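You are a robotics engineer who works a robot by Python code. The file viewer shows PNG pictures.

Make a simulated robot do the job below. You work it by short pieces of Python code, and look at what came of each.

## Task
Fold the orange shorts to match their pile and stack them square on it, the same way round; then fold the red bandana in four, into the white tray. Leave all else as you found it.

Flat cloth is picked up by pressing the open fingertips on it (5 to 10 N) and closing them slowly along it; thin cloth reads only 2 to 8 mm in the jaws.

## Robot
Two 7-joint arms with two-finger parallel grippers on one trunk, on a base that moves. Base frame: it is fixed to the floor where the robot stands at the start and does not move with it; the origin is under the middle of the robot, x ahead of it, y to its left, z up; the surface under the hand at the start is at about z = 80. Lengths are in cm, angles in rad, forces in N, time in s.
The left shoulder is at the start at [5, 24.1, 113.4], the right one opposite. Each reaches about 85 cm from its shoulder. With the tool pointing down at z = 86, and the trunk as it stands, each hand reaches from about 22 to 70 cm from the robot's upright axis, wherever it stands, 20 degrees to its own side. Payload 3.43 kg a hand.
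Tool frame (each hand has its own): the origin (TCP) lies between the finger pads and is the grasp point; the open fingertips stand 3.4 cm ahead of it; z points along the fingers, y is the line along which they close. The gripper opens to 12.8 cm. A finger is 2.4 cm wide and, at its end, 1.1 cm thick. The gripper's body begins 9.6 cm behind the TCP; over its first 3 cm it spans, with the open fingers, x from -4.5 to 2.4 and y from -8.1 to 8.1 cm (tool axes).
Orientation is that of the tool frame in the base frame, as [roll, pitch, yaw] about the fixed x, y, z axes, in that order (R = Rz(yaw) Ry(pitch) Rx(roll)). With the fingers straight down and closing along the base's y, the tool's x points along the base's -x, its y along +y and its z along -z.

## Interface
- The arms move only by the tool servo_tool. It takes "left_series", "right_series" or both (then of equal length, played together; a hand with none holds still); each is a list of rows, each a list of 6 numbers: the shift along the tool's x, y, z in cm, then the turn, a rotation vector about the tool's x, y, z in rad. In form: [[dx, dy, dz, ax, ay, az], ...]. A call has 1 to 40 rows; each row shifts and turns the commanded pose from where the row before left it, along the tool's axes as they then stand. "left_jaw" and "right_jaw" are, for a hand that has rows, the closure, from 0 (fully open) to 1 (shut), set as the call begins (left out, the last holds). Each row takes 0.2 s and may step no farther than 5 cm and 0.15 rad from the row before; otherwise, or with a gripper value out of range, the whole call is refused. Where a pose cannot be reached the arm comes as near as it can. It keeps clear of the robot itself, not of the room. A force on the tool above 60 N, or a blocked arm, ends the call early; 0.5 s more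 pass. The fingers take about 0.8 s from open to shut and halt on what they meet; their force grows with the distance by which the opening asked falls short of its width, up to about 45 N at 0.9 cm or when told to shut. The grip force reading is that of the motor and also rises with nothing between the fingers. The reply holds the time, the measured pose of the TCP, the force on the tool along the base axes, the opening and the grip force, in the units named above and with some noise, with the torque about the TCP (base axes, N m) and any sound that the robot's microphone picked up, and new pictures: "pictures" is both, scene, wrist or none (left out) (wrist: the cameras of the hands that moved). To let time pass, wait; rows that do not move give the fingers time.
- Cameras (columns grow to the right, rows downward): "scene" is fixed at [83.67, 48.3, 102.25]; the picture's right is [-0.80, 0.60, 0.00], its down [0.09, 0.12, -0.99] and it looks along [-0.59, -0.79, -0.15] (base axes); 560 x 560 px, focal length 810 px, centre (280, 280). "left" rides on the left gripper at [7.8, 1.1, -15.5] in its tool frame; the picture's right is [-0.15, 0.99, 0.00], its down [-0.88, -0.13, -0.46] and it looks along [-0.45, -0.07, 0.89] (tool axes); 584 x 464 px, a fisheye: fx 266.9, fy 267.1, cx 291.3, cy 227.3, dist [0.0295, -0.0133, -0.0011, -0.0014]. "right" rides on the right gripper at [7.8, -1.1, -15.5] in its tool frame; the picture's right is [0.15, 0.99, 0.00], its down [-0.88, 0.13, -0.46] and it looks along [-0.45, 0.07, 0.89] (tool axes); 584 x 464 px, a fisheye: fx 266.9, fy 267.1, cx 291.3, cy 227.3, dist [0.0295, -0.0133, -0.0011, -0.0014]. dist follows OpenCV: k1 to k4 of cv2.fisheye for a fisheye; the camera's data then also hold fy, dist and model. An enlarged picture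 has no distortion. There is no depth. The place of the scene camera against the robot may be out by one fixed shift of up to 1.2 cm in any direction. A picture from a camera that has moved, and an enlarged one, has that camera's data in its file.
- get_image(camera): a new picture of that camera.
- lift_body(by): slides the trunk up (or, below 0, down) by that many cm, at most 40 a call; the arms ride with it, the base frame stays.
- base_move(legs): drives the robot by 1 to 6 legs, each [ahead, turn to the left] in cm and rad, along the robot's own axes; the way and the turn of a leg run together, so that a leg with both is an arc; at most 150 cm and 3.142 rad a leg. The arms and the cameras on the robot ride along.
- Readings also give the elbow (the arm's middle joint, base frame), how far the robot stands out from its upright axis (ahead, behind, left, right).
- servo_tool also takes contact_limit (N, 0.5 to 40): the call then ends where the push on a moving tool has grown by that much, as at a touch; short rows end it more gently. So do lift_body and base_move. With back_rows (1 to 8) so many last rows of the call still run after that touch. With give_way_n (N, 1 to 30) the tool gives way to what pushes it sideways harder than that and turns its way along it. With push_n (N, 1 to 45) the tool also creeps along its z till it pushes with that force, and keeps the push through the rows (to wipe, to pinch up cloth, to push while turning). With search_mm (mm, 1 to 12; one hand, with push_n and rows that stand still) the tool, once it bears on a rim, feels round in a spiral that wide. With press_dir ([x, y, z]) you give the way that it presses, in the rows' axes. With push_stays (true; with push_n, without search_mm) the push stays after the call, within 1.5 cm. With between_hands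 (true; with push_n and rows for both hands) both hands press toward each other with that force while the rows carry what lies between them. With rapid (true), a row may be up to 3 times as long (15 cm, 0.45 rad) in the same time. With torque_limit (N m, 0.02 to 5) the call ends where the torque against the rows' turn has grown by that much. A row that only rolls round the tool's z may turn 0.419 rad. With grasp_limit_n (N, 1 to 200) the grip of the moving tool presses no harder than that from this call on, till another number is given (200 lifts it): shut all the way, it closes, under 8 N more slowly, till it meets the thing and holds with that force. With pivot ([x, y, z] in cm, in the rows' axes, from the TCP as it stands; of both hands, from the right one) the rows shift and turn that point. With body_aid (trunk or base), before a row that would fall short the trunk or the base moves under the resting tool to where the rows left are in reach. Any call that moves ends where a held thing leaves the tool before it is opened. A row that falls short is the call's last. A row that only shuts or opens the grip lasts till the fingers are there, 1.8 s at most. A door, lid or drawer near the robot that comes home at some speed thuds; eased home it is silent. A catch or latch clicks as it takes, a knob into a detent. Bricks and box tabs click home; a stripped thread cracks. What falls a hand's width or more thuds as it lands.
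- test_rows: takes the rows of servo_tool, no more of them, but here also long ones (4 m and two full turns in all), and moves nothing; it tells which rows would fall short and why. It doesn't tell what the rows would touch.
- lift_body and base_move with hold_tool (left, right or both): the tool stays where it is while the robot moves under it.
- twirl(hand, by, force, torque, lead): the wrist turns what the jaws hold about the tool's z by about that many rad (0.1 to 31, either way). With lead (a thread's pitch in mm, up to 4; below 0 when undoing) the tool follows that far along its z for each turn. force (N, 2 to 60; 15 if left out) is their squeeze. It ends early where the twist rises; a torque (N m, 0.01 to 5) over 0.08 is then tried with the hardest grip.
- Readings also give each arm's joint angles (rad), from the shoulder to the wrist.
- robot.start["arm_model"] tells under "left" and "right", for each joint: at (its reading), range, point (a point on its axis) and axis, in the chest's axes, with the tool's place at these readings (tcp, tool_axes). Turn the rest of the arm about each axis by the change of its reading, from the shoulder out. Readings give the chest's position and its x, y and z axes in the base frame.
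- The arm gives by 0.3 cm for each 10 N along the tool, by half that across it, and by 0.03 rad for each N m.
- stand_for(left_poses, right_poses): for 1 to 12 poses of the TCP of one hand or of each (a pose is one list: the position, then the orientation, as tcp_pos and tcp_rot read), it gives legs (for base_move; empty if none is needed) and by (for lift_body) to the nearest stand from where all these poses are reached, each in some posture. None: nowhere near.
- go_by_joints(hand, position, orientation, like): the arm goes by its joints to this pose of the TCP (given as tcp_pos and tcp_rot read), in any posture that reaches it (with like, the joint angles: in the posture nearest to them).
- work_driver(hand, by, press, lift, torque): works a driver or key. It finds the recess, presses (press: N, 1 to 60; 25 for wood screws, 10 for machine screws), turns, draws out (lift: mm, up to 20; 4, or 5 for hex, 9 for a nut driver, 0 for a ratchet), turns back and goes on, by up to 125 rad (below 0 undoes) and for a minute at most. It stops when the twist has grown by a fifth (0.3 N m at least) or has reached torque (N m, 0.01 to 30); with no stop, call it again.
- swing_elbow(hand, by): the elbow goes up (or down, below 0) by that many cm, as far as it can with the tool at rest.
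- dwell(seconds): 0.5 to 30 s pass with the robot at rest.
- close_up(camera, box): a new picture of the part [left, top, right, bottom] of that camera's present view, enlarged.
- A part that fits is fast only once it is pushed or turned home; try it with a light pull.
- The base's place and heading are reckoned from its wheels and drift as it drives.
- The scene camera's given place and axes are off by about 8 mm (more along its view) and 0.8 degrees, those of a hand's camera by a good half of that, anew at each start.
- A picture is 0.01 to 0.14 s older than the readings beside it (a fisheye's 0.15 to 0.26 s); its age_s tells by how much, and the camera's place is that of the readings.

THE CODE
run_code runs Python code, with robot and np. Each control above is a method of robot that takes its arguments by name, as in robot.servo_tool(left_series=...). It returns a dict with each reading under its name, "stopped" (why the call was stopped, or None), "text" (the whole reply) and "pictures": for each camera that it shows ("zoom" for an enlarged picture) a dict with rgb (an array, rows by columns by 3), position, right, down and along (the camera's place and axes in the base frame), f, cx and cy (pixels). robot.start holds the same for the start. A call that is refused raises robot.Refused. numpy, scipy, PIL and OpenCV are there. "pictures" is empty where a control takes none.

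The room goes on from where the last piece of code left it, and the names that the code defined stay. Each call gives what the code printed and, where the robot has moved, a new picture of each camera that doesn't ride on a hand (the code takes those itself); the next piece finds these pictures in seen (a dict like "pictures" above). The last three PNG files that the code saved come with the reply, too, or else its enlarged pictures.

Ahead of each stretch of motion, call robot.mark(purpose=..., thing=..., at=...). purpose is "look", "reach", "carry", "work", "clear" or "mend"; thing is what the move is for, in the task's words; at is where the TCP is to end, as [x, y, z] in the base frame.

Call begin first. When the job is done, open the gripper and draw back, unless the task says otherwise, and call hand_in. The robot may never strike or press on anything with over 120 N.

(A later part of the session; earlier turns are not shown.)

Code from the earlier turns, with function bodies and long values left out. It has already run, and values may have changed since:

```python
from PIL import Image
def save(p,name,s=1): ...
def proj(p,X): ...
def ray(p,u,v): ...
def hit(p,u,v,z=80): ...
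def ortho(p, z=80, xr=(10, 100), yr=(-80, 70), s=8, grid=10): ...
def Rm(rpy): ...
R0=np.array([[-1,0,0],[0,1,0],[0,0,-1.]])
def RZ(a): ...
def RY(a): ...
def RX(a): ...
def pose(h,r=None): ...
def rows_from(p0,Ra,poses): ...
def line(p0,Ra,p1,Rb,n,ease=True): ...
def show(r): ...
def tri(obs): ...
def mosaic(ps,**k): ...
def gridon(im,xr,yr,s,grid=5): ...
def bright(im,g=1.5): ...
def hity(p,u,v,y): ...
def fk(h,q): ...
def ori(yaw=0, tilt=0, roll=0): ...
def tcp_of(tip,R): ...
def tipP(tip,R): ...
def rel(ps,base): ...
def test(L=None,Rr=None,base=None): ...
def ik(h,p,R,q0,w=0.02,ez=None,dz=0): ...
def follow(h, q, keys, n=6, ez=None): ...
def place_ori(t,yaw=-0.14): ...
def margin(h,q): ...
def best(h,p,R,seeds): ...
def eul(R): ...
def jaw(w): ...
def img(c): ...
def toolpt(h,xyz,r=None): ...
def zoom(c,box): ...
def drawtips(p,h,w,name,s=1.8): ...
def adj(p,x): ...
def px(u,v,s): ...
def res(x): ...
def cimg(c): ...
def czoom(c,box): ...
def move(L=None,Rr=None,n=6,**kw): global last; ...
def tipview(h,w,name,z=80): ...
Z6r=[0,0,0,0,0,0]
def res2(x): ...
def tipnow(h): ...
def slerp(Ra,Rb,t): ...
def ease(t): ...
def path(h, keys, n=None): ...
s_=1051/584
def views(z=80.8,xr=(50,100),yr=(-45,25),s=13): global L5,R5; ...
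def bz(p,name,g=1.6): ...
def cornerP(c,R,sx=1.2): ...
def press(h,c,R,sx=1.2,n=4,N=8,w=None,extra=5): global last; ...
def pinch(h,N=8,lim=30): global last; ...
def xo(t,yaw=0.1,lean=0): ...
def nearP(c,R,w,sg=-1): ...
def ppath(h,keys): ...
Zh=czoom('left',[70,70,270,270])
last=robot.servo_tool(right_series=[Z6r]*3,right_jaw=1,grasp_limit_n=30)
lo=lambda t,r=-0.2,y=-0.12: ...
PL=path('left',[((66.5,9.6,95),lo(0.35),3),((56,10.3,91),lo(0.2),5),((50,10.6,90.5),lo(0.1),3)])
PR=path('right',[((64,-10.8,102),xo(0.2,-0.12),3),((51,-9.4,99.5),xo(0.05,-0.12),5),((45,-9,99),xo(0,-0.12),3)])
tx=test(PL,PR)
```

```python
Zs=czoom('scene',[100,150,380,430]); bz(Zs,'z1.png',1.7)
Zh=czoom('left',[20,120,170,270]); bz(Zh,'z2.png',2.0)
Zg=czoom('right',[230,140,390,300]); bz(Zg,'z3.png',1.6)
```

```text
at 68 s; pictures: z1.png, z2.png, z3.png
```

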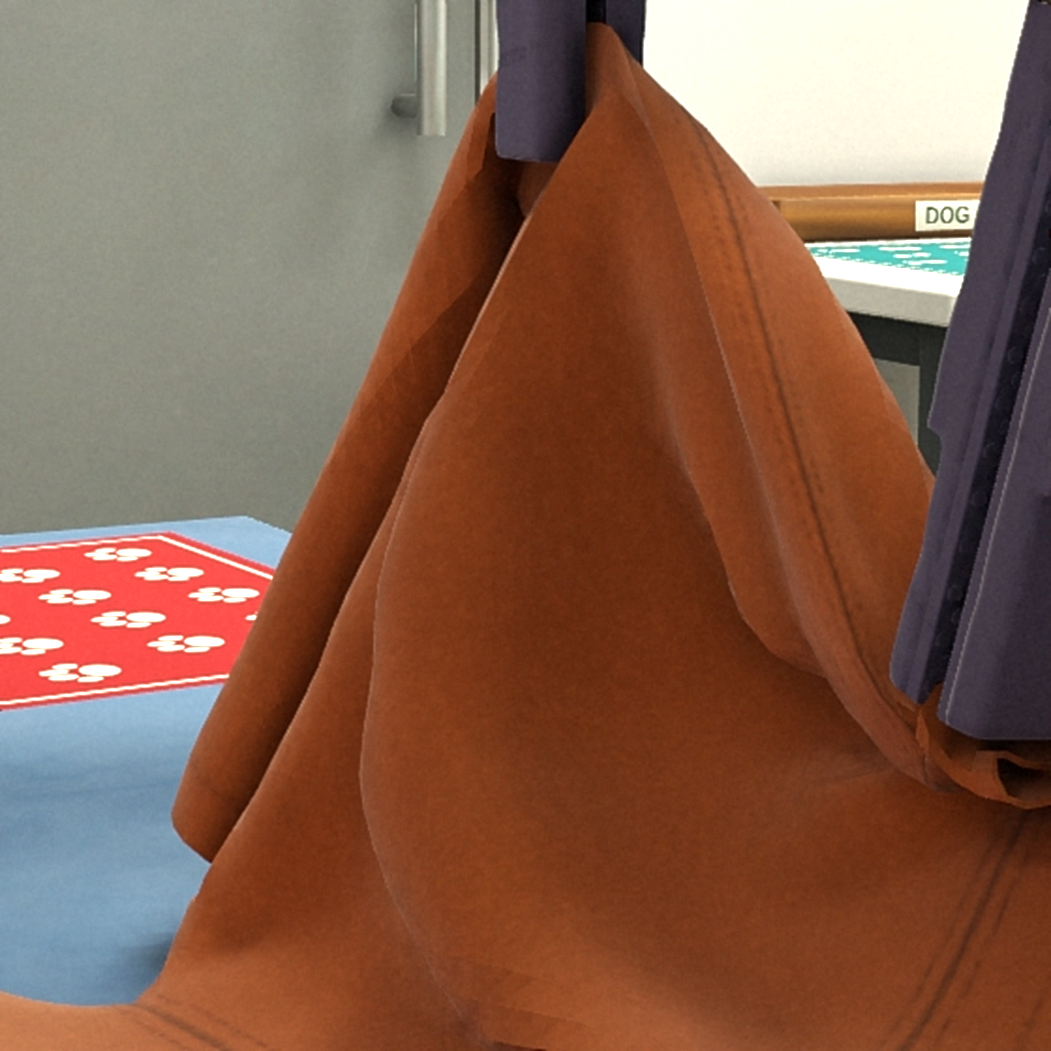

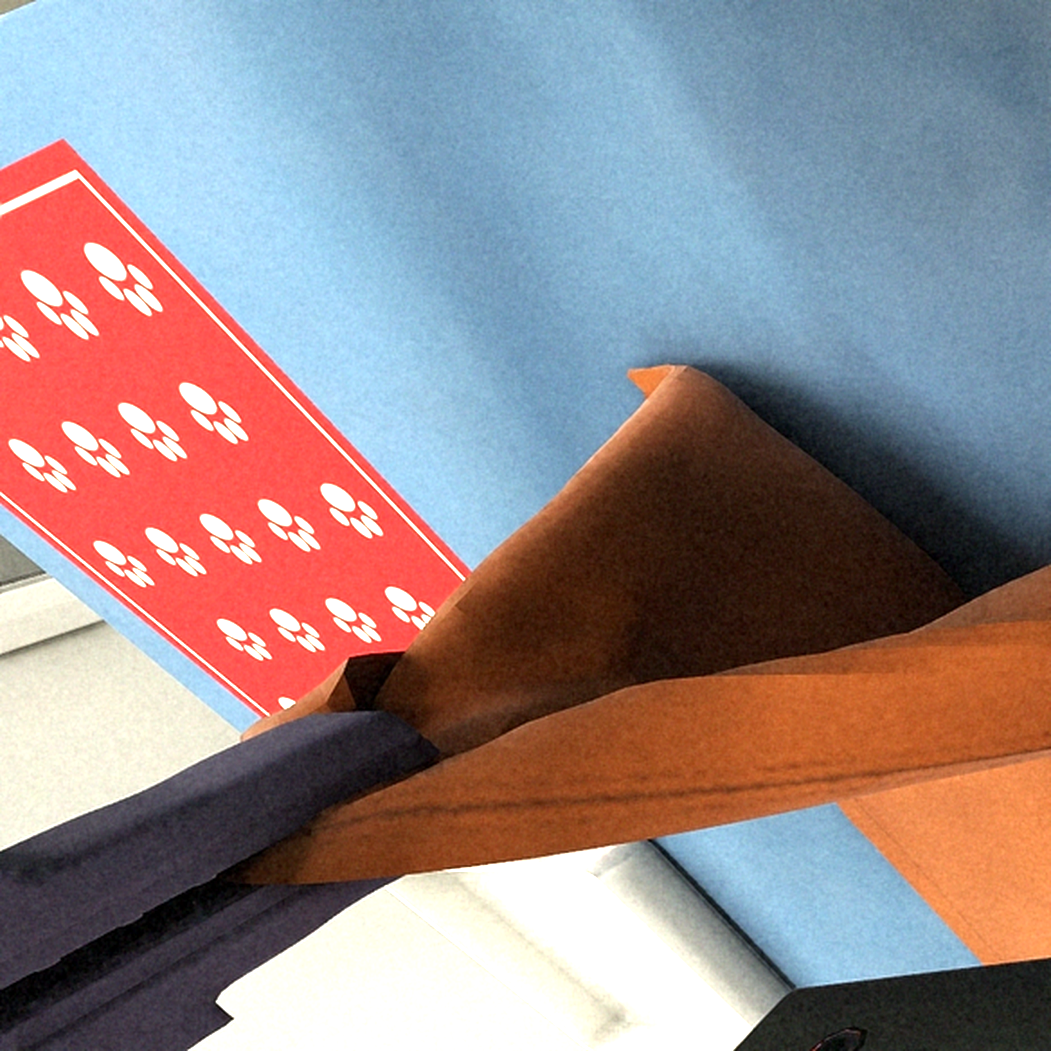

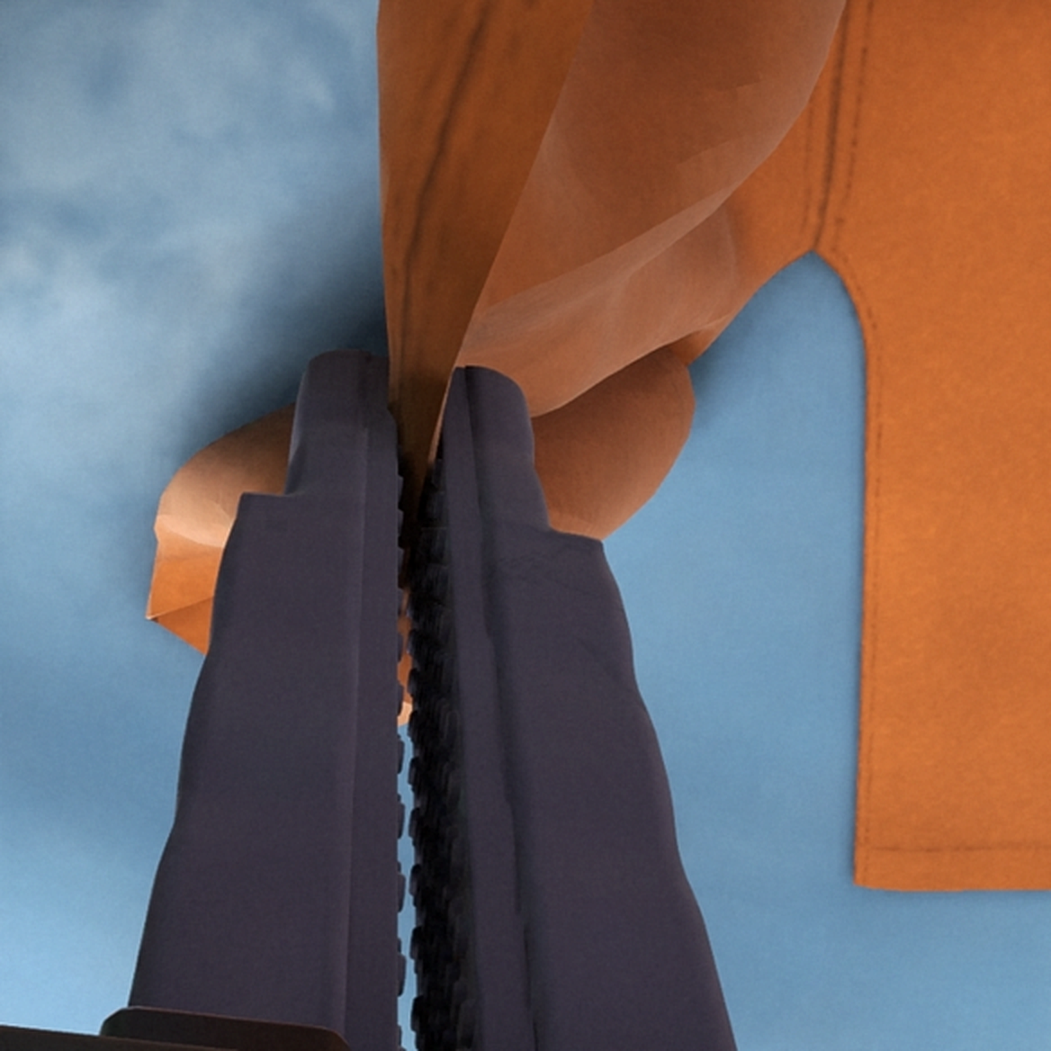

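```python
robot.mark(purpose='mend',thing='orange shorts, hem end of the top leg',at=[33,-13,86.5])
last=robot.base_move(legs=[[-11,0]],hold_tool='both'); show(last)
PL=path('left',[((49,5.5,90),lo(0.1),3),((45,5.2,87.5),lo(0.1),4),((43,5.5,86.5),lo(0.1),3)])
PR=path('right',[((44,-15,96),xo(0,-0.12),3),((37.5,-15,88.5),xo(0.05,-0.12),4),((33,-13,83),xo(0.1,-0.12),3)])
print([round(float(np.linalg.norm((a[0]+3.4*a[1][:,2])-(b[0]+3.4*b[1][:,2]))),1) for a,b in zip(PL,PR)])
tx=test(PL,PR); print(tx)
if tx.startswith('every'):
    move(PL,PR); views(xr=(20,70))
```

```text
t 70.5 stopped None
left [49.89, 11.1, 93.9] [-2.941, 0.117, 3.046] F [-0.6, -2.1, 1.1] w 0.43 g 27.8 el [31.9, 41.5, 114.0]
right [45.25, -8.99, 102.39] [3.14, 0.003, 1.45] F [-1.1, 0.8, 0.3] w 0.34 g 27.7 el [33.9, -36.2, 120.2]
chest [1.21, -0.04, 113.26] base [1.12, -0.16, -0.0]
[21.7, 21.8, 21.9, 21.7, 21.6, 21.5, 21.6, 21.3, 21.3, 21.3]
every row is in reach
t 73.0 stopped None
left [42.56, 6.23, 89.81] [-2.941, 0.122, 3.044] F [2.8, -1.3, 0.7] w 0.43 g 28.0 el [32.7, 40.3, 112.4]
right [32.68, -12.97, 86.4] [3.039, -0.002, 1.452] F [2.1, 0.7, 2.2] w 0.34 g 27.8 el [31.1, -42.7, 112.3]
chest [1.18, -0.03, 113.33] base [1.11, -0.16, -0.0]
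at 73 s; pictures: scene, l.png, r.png, m1.png
```

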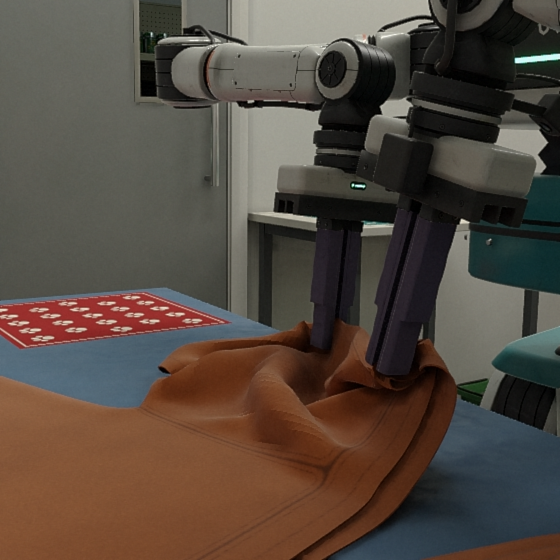

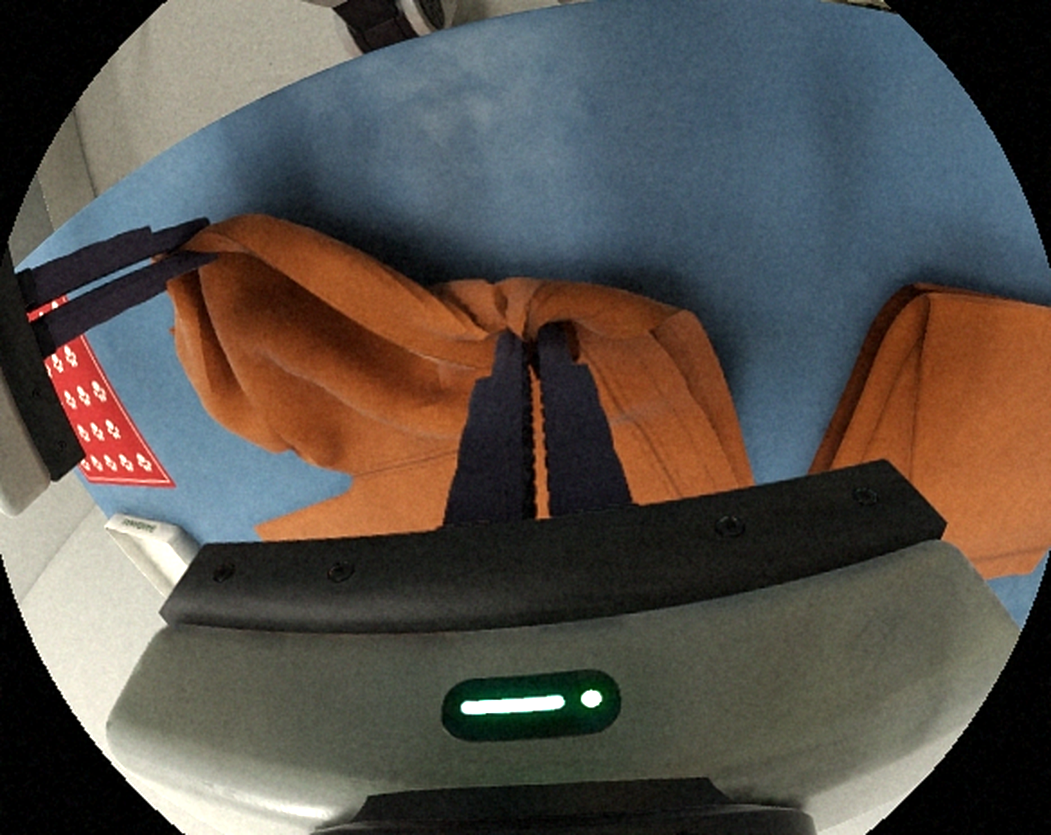

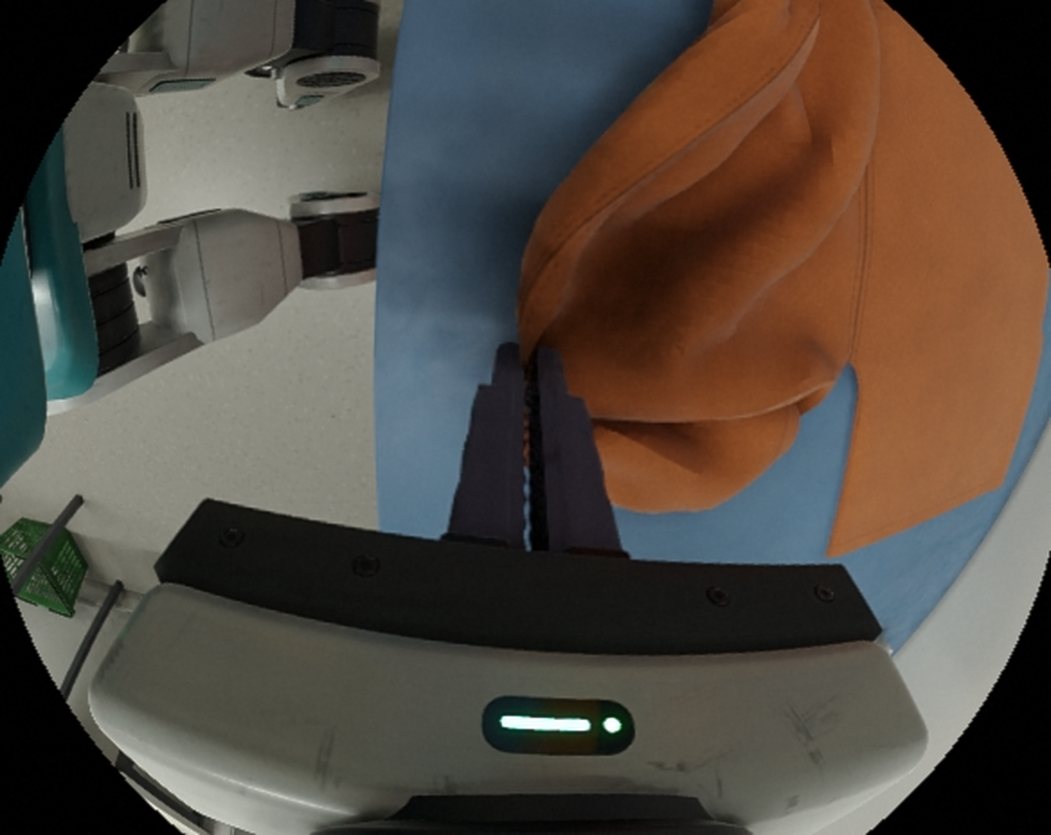

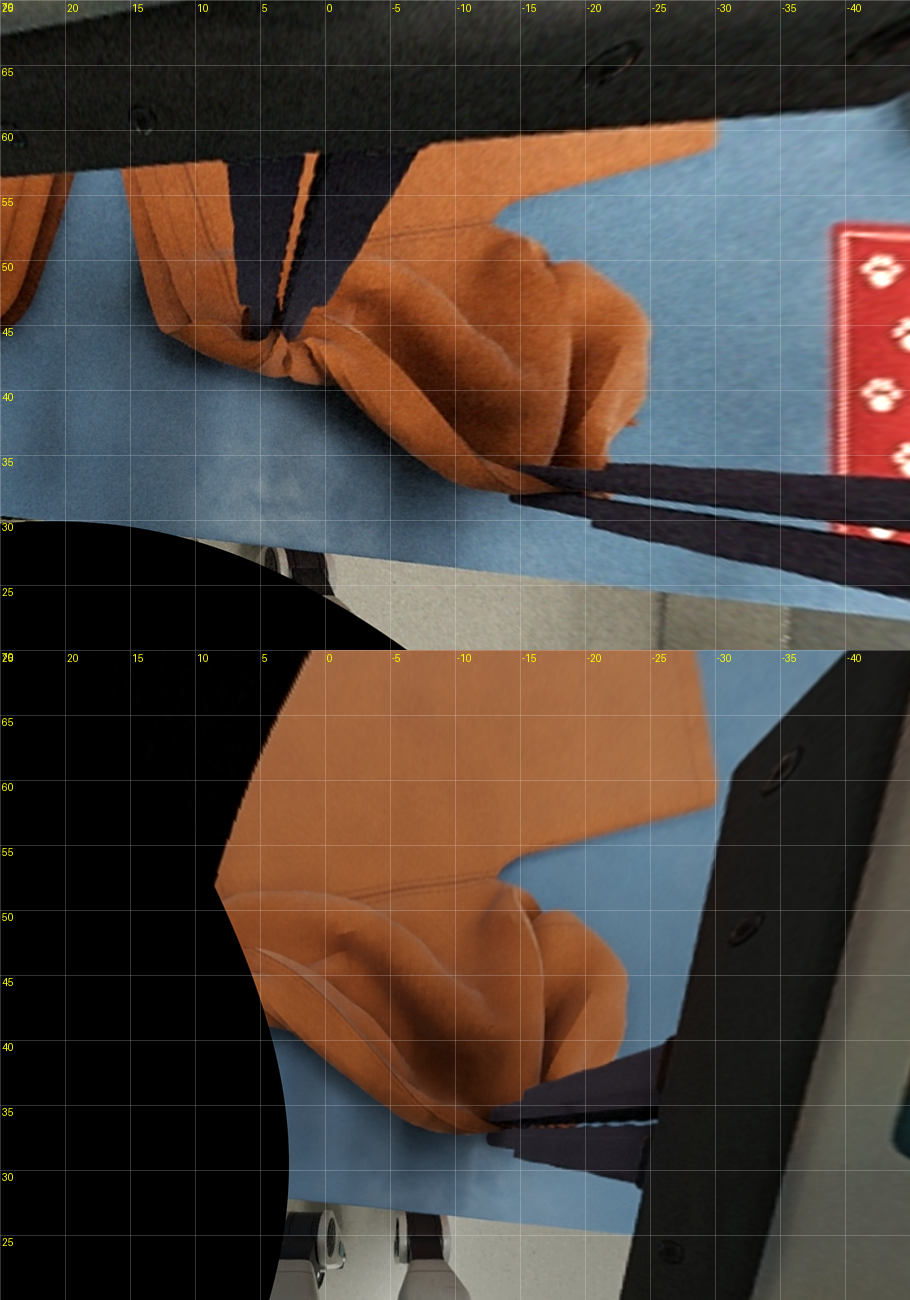

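```python
Zs=czoom('scene',[140,290,320,470]); bz(Zs,'z1.png',1.7)
Zh=czoom('left',[80,130,200,270]); bz(Zh,'z2.png',1.8)
Zg=czoom('right',[320,180,480,320]); bz(Zg,'z3.png',1.4)
```

```text
at 73 s; pictures: z1.png, z2.png, z3.png
```

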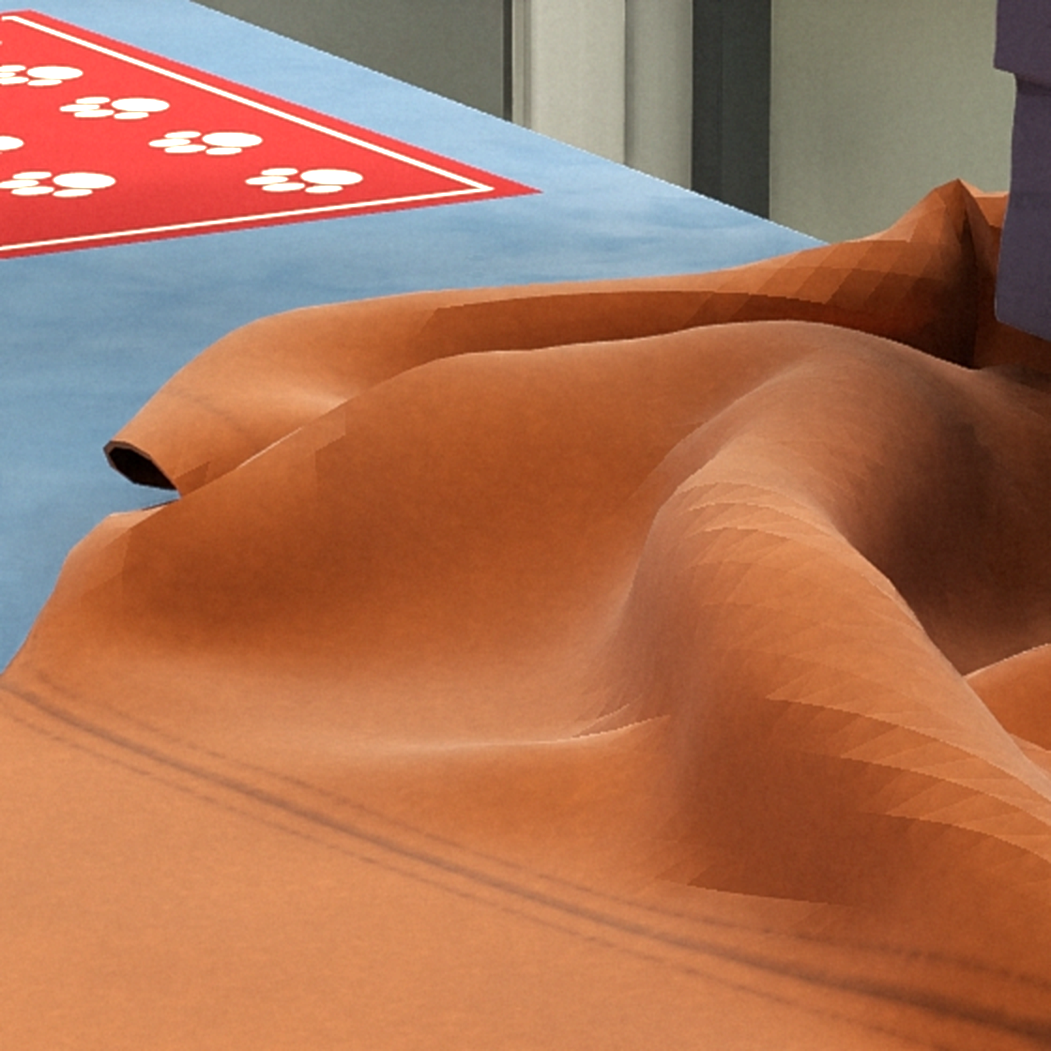

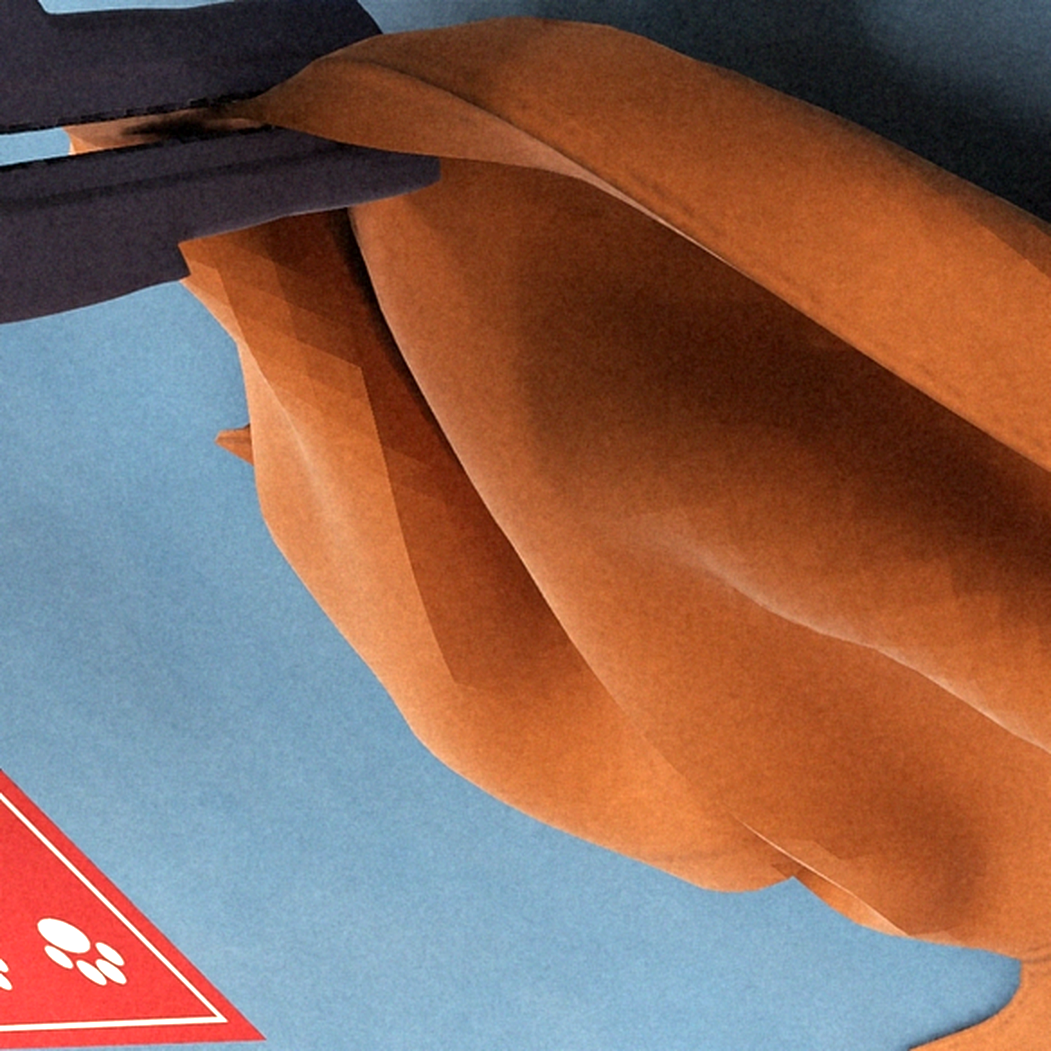

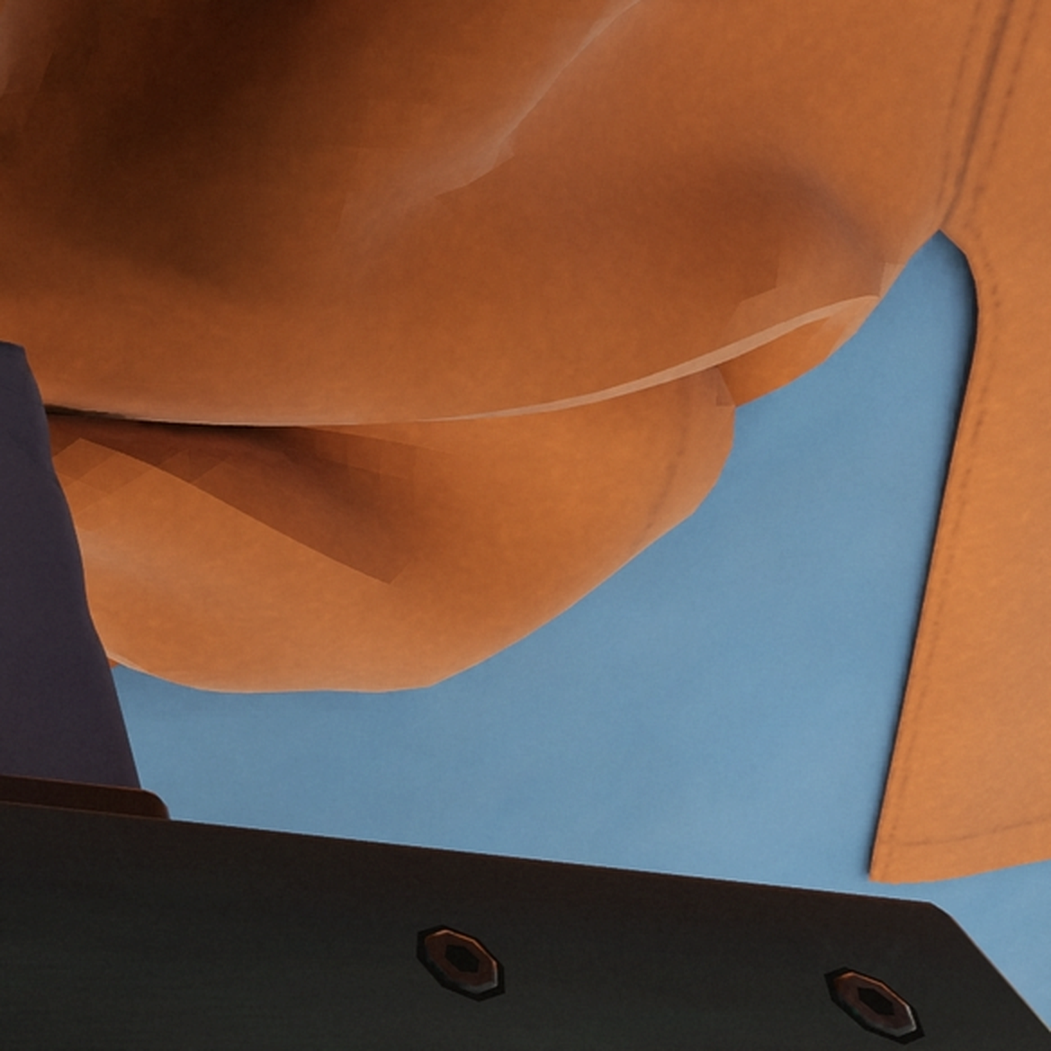

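```python
Zs2=czoom('scene',[135,335,215,415]); im=Image.fromarray(Zs2['rgb']).crop((100,170,340,410)).resize((1051,1051),Image.LANCZOS)
Image.fromarray((255*(np.array(im)/255.)**0.55).astype(np.uint8)).save('z1.png')
print(Zs2['f'])
print(tri([(Zs,*px(110,450,1051/560)),(Zg,*px(700,510,s_)),(Zh,*px(700,888,s_))]))
print(tri([(Zs,*px(178,497,1051/560)),(Zg,*px(733,415,s_)),(Zh,*px(790,878,s_))]))
```

```text
5673.2
(array([ 48.9, -18.3,  82.2]), [0.14, 0.07, 0.09])
(array([ 49. , -16.2,  82. ]), [0.27, 0.23, 0.14])
at 73 s; pictures: z1.png
```

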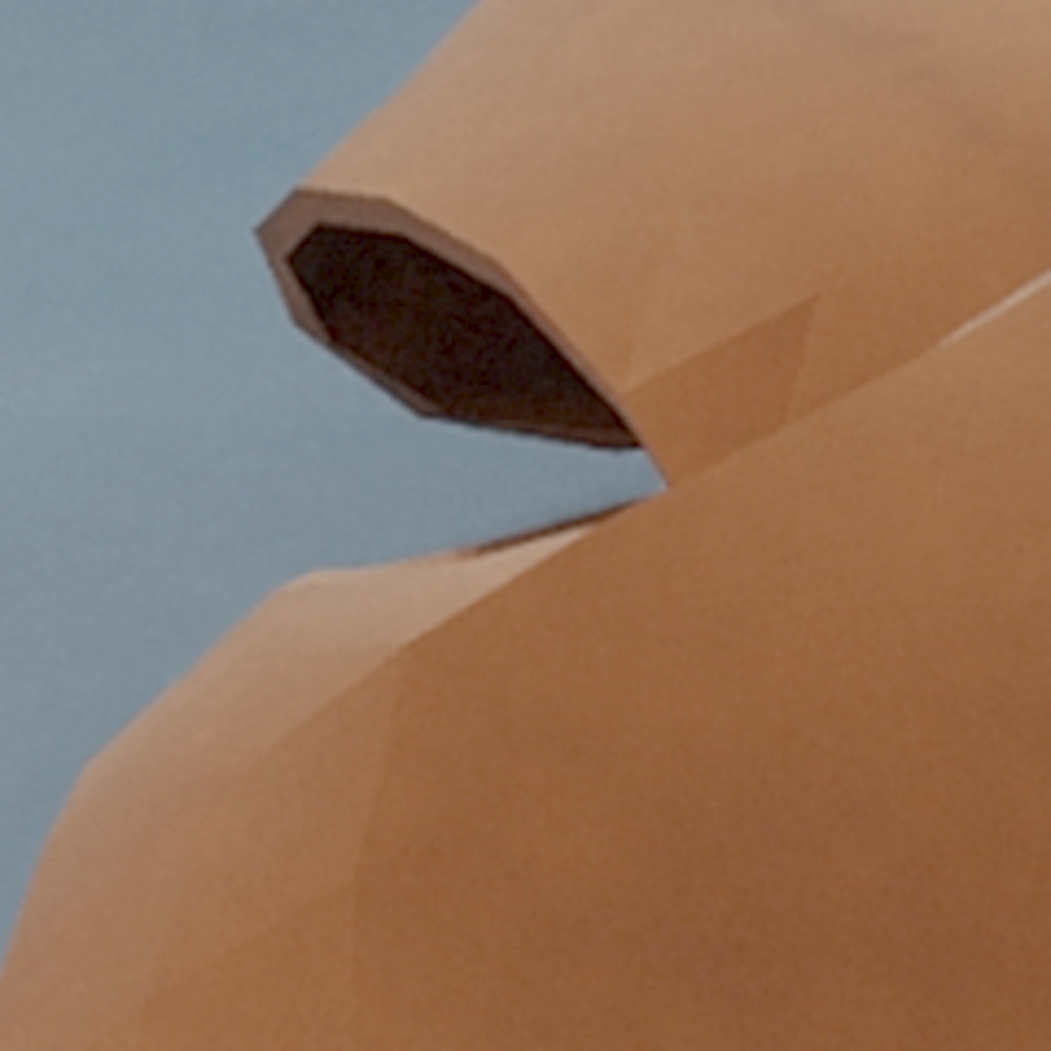

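```python
def so(az,a):
    # fingers point along azimuth az, a rad from straight down; closing in that upright plane; tool +y is the upper finger
    return RZ(az-np.pi/2)@RX(a)@R0
Rs=so(np.pi/2+0.55,0.85); print(Rs.round(2))
pre=nearP((50,-23.5,84),Rs,5)
p0,Ra=pose('right')
PR=[(p0+[0,0,0.3],Ra),(p0+[-0.3,0,1],Ra),(p0+[-0.5,-0.5,4],Ra)]
mid=(np.array([42,-24,94.]),slerp(Ra,Rs,0.55))
PR+=line(*PR[-1],*mid,10,False)+line(*mid,*pre,8,False)
rr=np.array(rows_from(p0,Ra,PR)); print(np.linalg.norm(rr[:,3:],axis=1).max())
tx=test(None,PR+[nearP((47,-18.6,81),Rs,5)]); print(tx)
```

```text
[[-0.85 -0.34 -0.39]
 [-0.52  0.56  0.64]
 [ 0.    0.75 -0.66]]
0.12966768326976738
right hand would fall short: row 20, 21, 22 (row 20: joint 7 at its end (1 is at the shoulder); short by 1.1 cm and 0.105 rad; another posture of the arm reaches the last pose; with body_aid the robot looks for a place from which the rows are in reach)
at 73 s; pictures: scene
```

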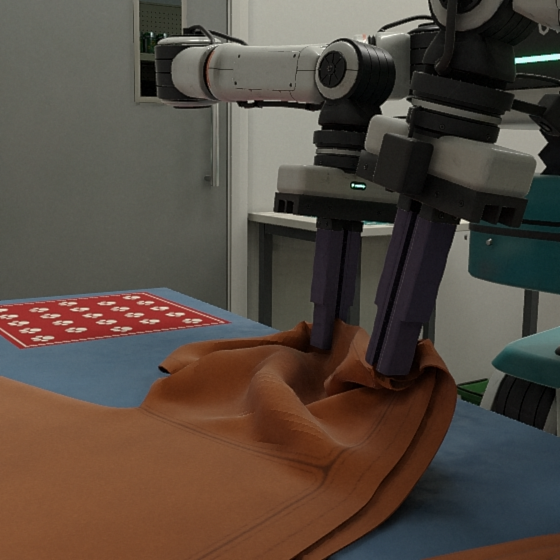

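```python
Rs=so(np.pi/2+0.55,0.85)@RZ(np.pi)
pre=nearP((50,-23.5,84),Rs,5,sg=1)
PR=[(p0+[0,0,0.3],Ra),(p0+[-0.3,0,1],Ra),(p0+[-0.5,-0.5,4],Ra)]
mid=(np.array([42,-24,94.]),slerp(Ra,Rs,0.55))
PR+=line(*PR[-1],*mid,6,False)+line(*mid,*pre,5,False)
rr=np.array(rows_from(p0,Ra,PR)); print(np.linalg.norm(rr[:,3:],axis=1).max())
xo2=lambda t,yaw=0.0: xo(t,yaw)@RZ(np.pi)
tx=test(None,PR+[nearP((47,-18.6,81),Rs,5,1),tipP((45,-22,95),ori(-np.pi+0.55-0.8)),tipP((40,-28,102),xo2(0.2,-0.1)),tipP((72,-32,83),xo2(0.3,-0.1))]); print(tx)
if tx.startswith('every'):
    robot.mark(purpose='mend',thing='orange shorts, hem corner of the top leg',at=pre[0].tolist())
    move(None,PR,right_jaw=jaw(5)); print(last['right_joint angles'])
    Zg=tipview('right',5,'z1.png',z=80); Zs=czoom('scene',[100,270,300,470]); bz(Zs,'z2.png',1.7); Zh=czoom('left',[80,130,200,270]); bz(Zh,'z3.png',1.8)
```

```text
0.11796327708138346
every row is in reach
t 76.5 stopped None
left [42.59, 6.21, 89.86] [-2.941, 0.121, 3.044] F [1.7, -1.3, 0.3] w 0.43 g 28.5 el [32.7, 40.3, 112.4]
right [50.47, -24.24, 88.11] [-2.288, 0.004, 0.553] F [-0.5, -0.2, -0.5] w 5.04 g 0.2 el [30.4, -43.0, 108.3]
chest [1.17, -0.04, 113.26] base [1.11, -0.16, -0.0]
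[1.365, 0.714, -1.504, 0.902, -0.855, 1.74, -0.356]
at 76 s; pictures: scene, z1.png, z2.png, z3.png
```

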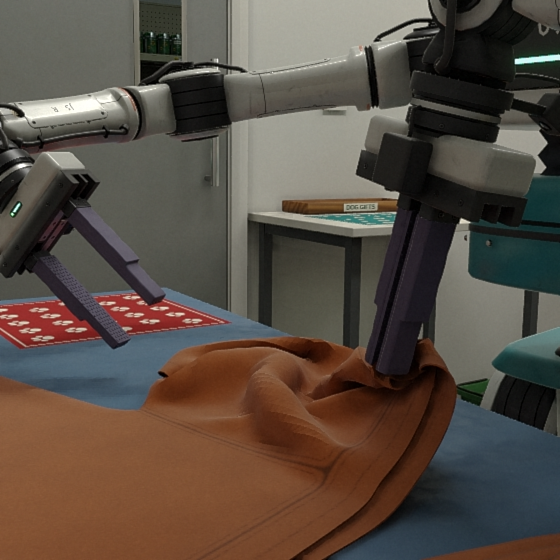

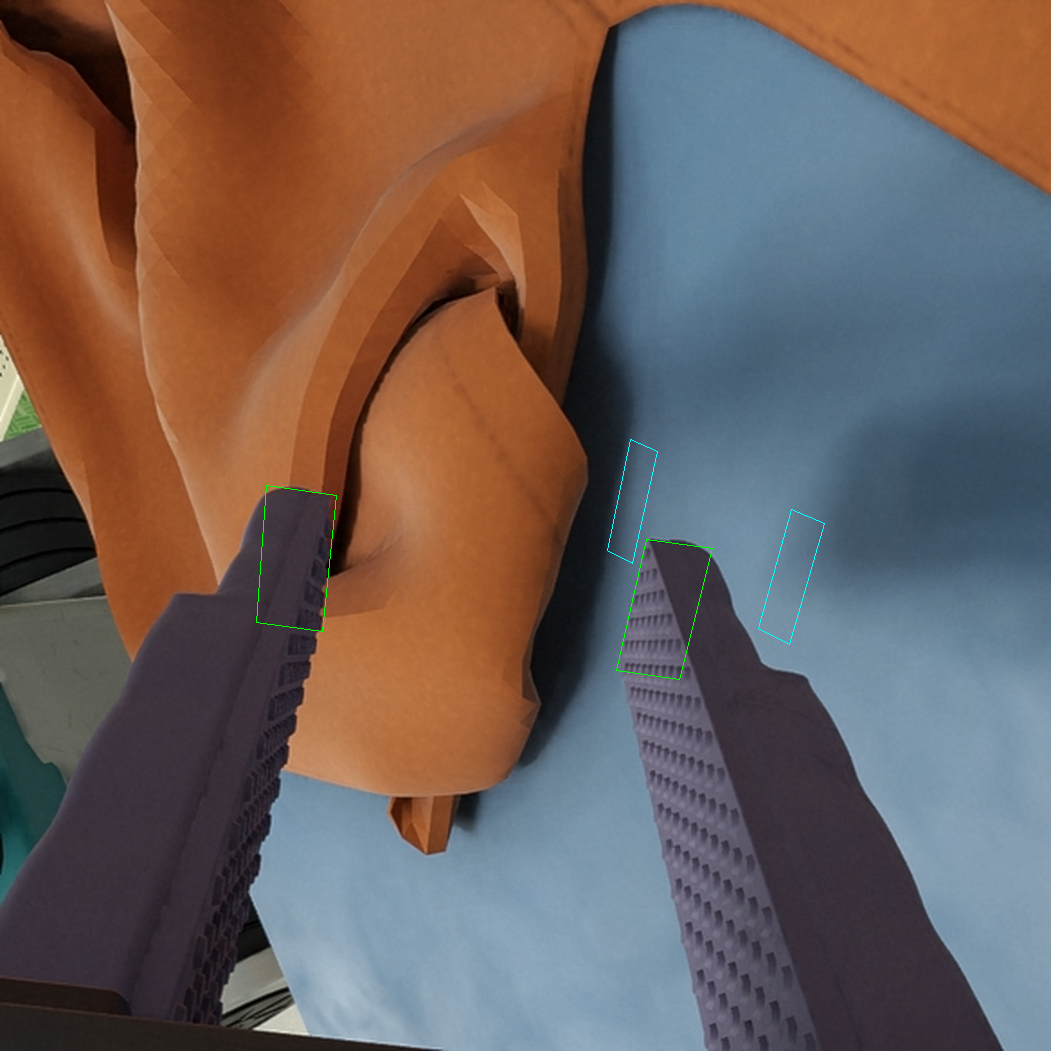

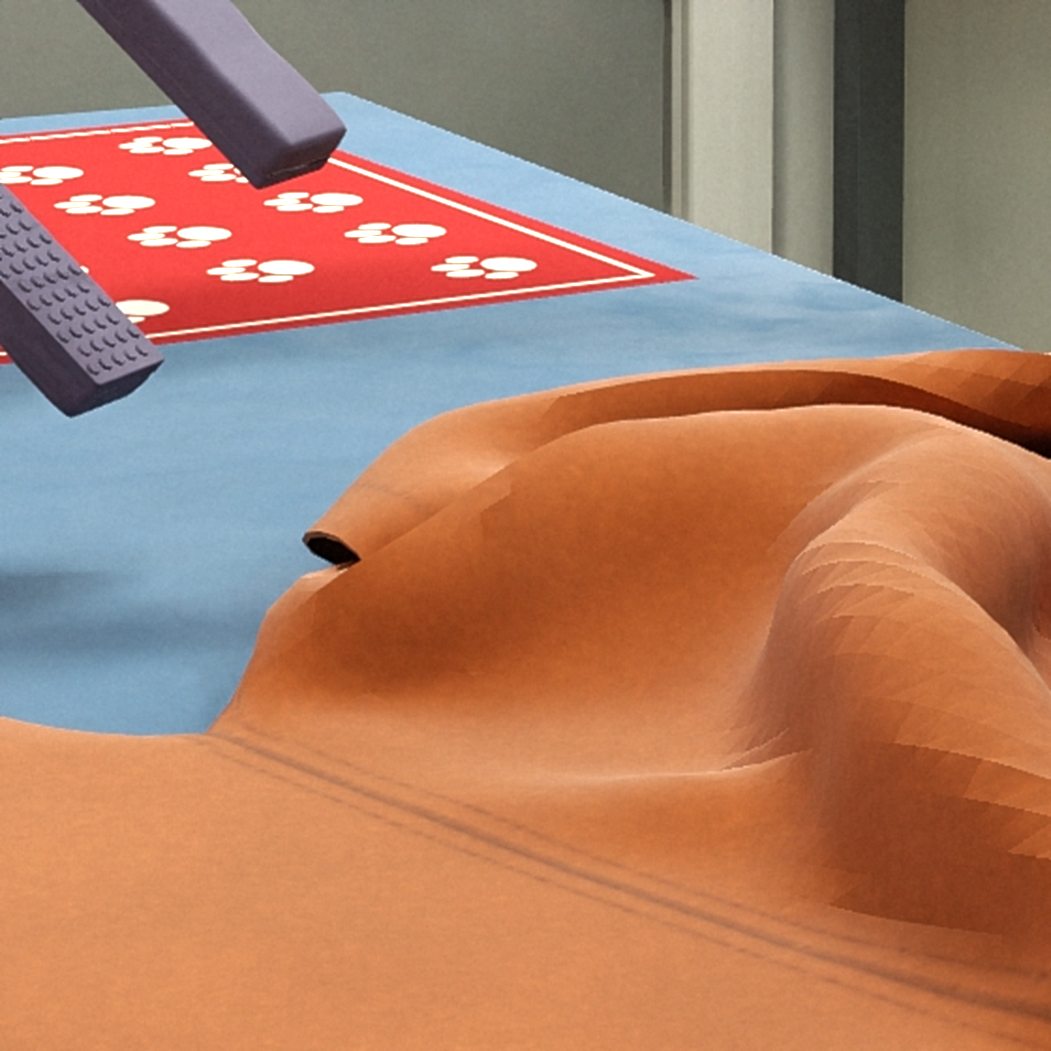

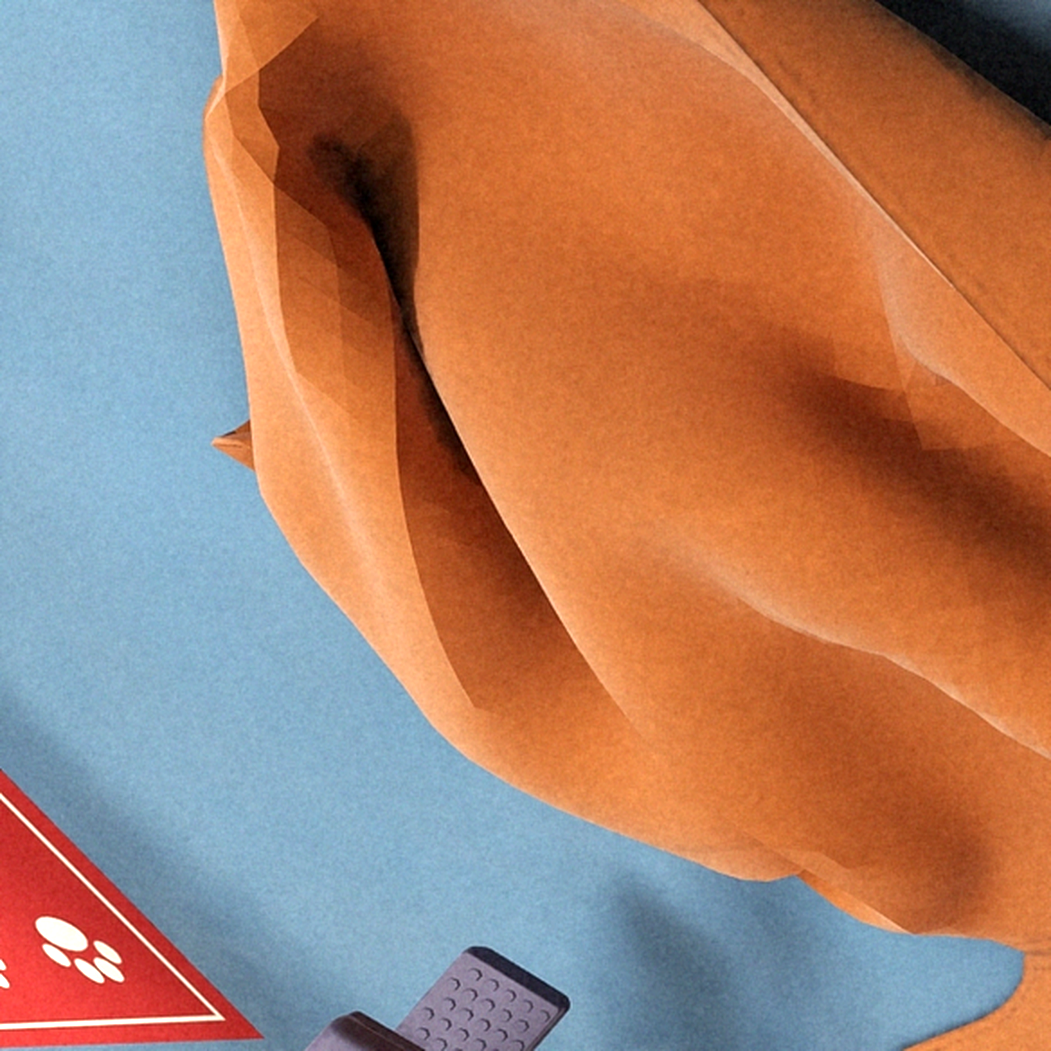

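```python
c1=tri([(Zg,*px(586,462,1.8)),(Zs,*px(305,540,1051/560)),(Zh,*px(745,880,s_))]); print(c1)
c2=tri([(Zg,*px(537,705,1.8)),(Zh,*px(465,757,s_))]); print(c2)
c3=tri([(Zg,*px(497,290,1.8)),(Zh,*px(800,850,s_))]); print(c3)
for uv in [(586,462),(562,545),(537,640),(537,705),(565,405),(585,280)]: print(uv,[hit(Zg,*px(*uv,1.8),z).round(1) for z in (80.3,81.3,82.3)])
```

```text
(array([ 48.9, -19. ,  81.2]), [0.65, 0.4, 0.8])
(array([ 44.8, -22.7,  82. ]), [0.12, 0.12])
(array([ 49. , -15.9,  81.5]), [0.34, 0.34])
(586, 462) [array([ 47.9, -19.1,  80.3]), array([ 48.7, -19.6,  81.3]), array([ 49.5, -20.2,  82.3])]
(562, 545) [array([ 46.1, -19.9,  80.3]), array([ 47. , -20.4,  81.3]), array([ 47.9, -20.9,  82.3])]
(537, 640) [array([ 44. , -21. ,  80.3]), array([ 45. , -21.4,  81.3]), array([ 46. , -21.9,  82.3])]
(537, 705) [array([ 42.9, -22.1,  80.3]), array([ 44. , -22.5,  81.3]), array([ 45. , -22.9,  82.3])]
(565, 405) [array([ 48.2, -17.9,  80.3]), array([ 49. , -18.5,  81.3]), array([ 49.8, -19.1,  82.3])]
(585, 280) [array([ 50.3, -16.5,  80.3]), array([ 51. , -17.2,  81.3]), array([ 51.7, -17.9,  82.3])]
at 76 s; pictures: none, as the robot has not moved
```

```python
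Rs=so(np.pi/2+0.6,0.98)@RZ(np.pi)
PR=ppath('right',[(nearP((48.6,-22.9,81.3),Rs,5,1),3),(nearP((47.9,-21.9,80.85),Rs,5,1),2),(nearP((46.3,-19.65,80.85),Rs,5,1),3)])
tx=test(None,PR); print(tx)
if tx.startswith('every'):
    move(None,PR)
    Zg=tipview('right',5,'z1.png',z=80); Zs=czoom('scene',[100,270,300,470]); bz(Zs,'z2.png',1.7)
```

```text
every row is in reach
t 78.5 stopped None
left [42.59, 6.22, 89.83] [-2.941, 0.121, 3.044] F [1.9, -1.4, 0.3] w 0.43 g 28.4 el [32.7, 40.3, 112.4]
right [47.14, -20.98, 84.89] [-2.171, -0.002, 0.597] F [2.0, -2.2, 3.7] w 5.04 g 0.1 el [29.5, -43.1, 105.6]
chest [1.17, -0.05, 113.26] base [1.11, -0.16, -0.0]
at 79 s; pictures: scene, z1.png, z2.png
```

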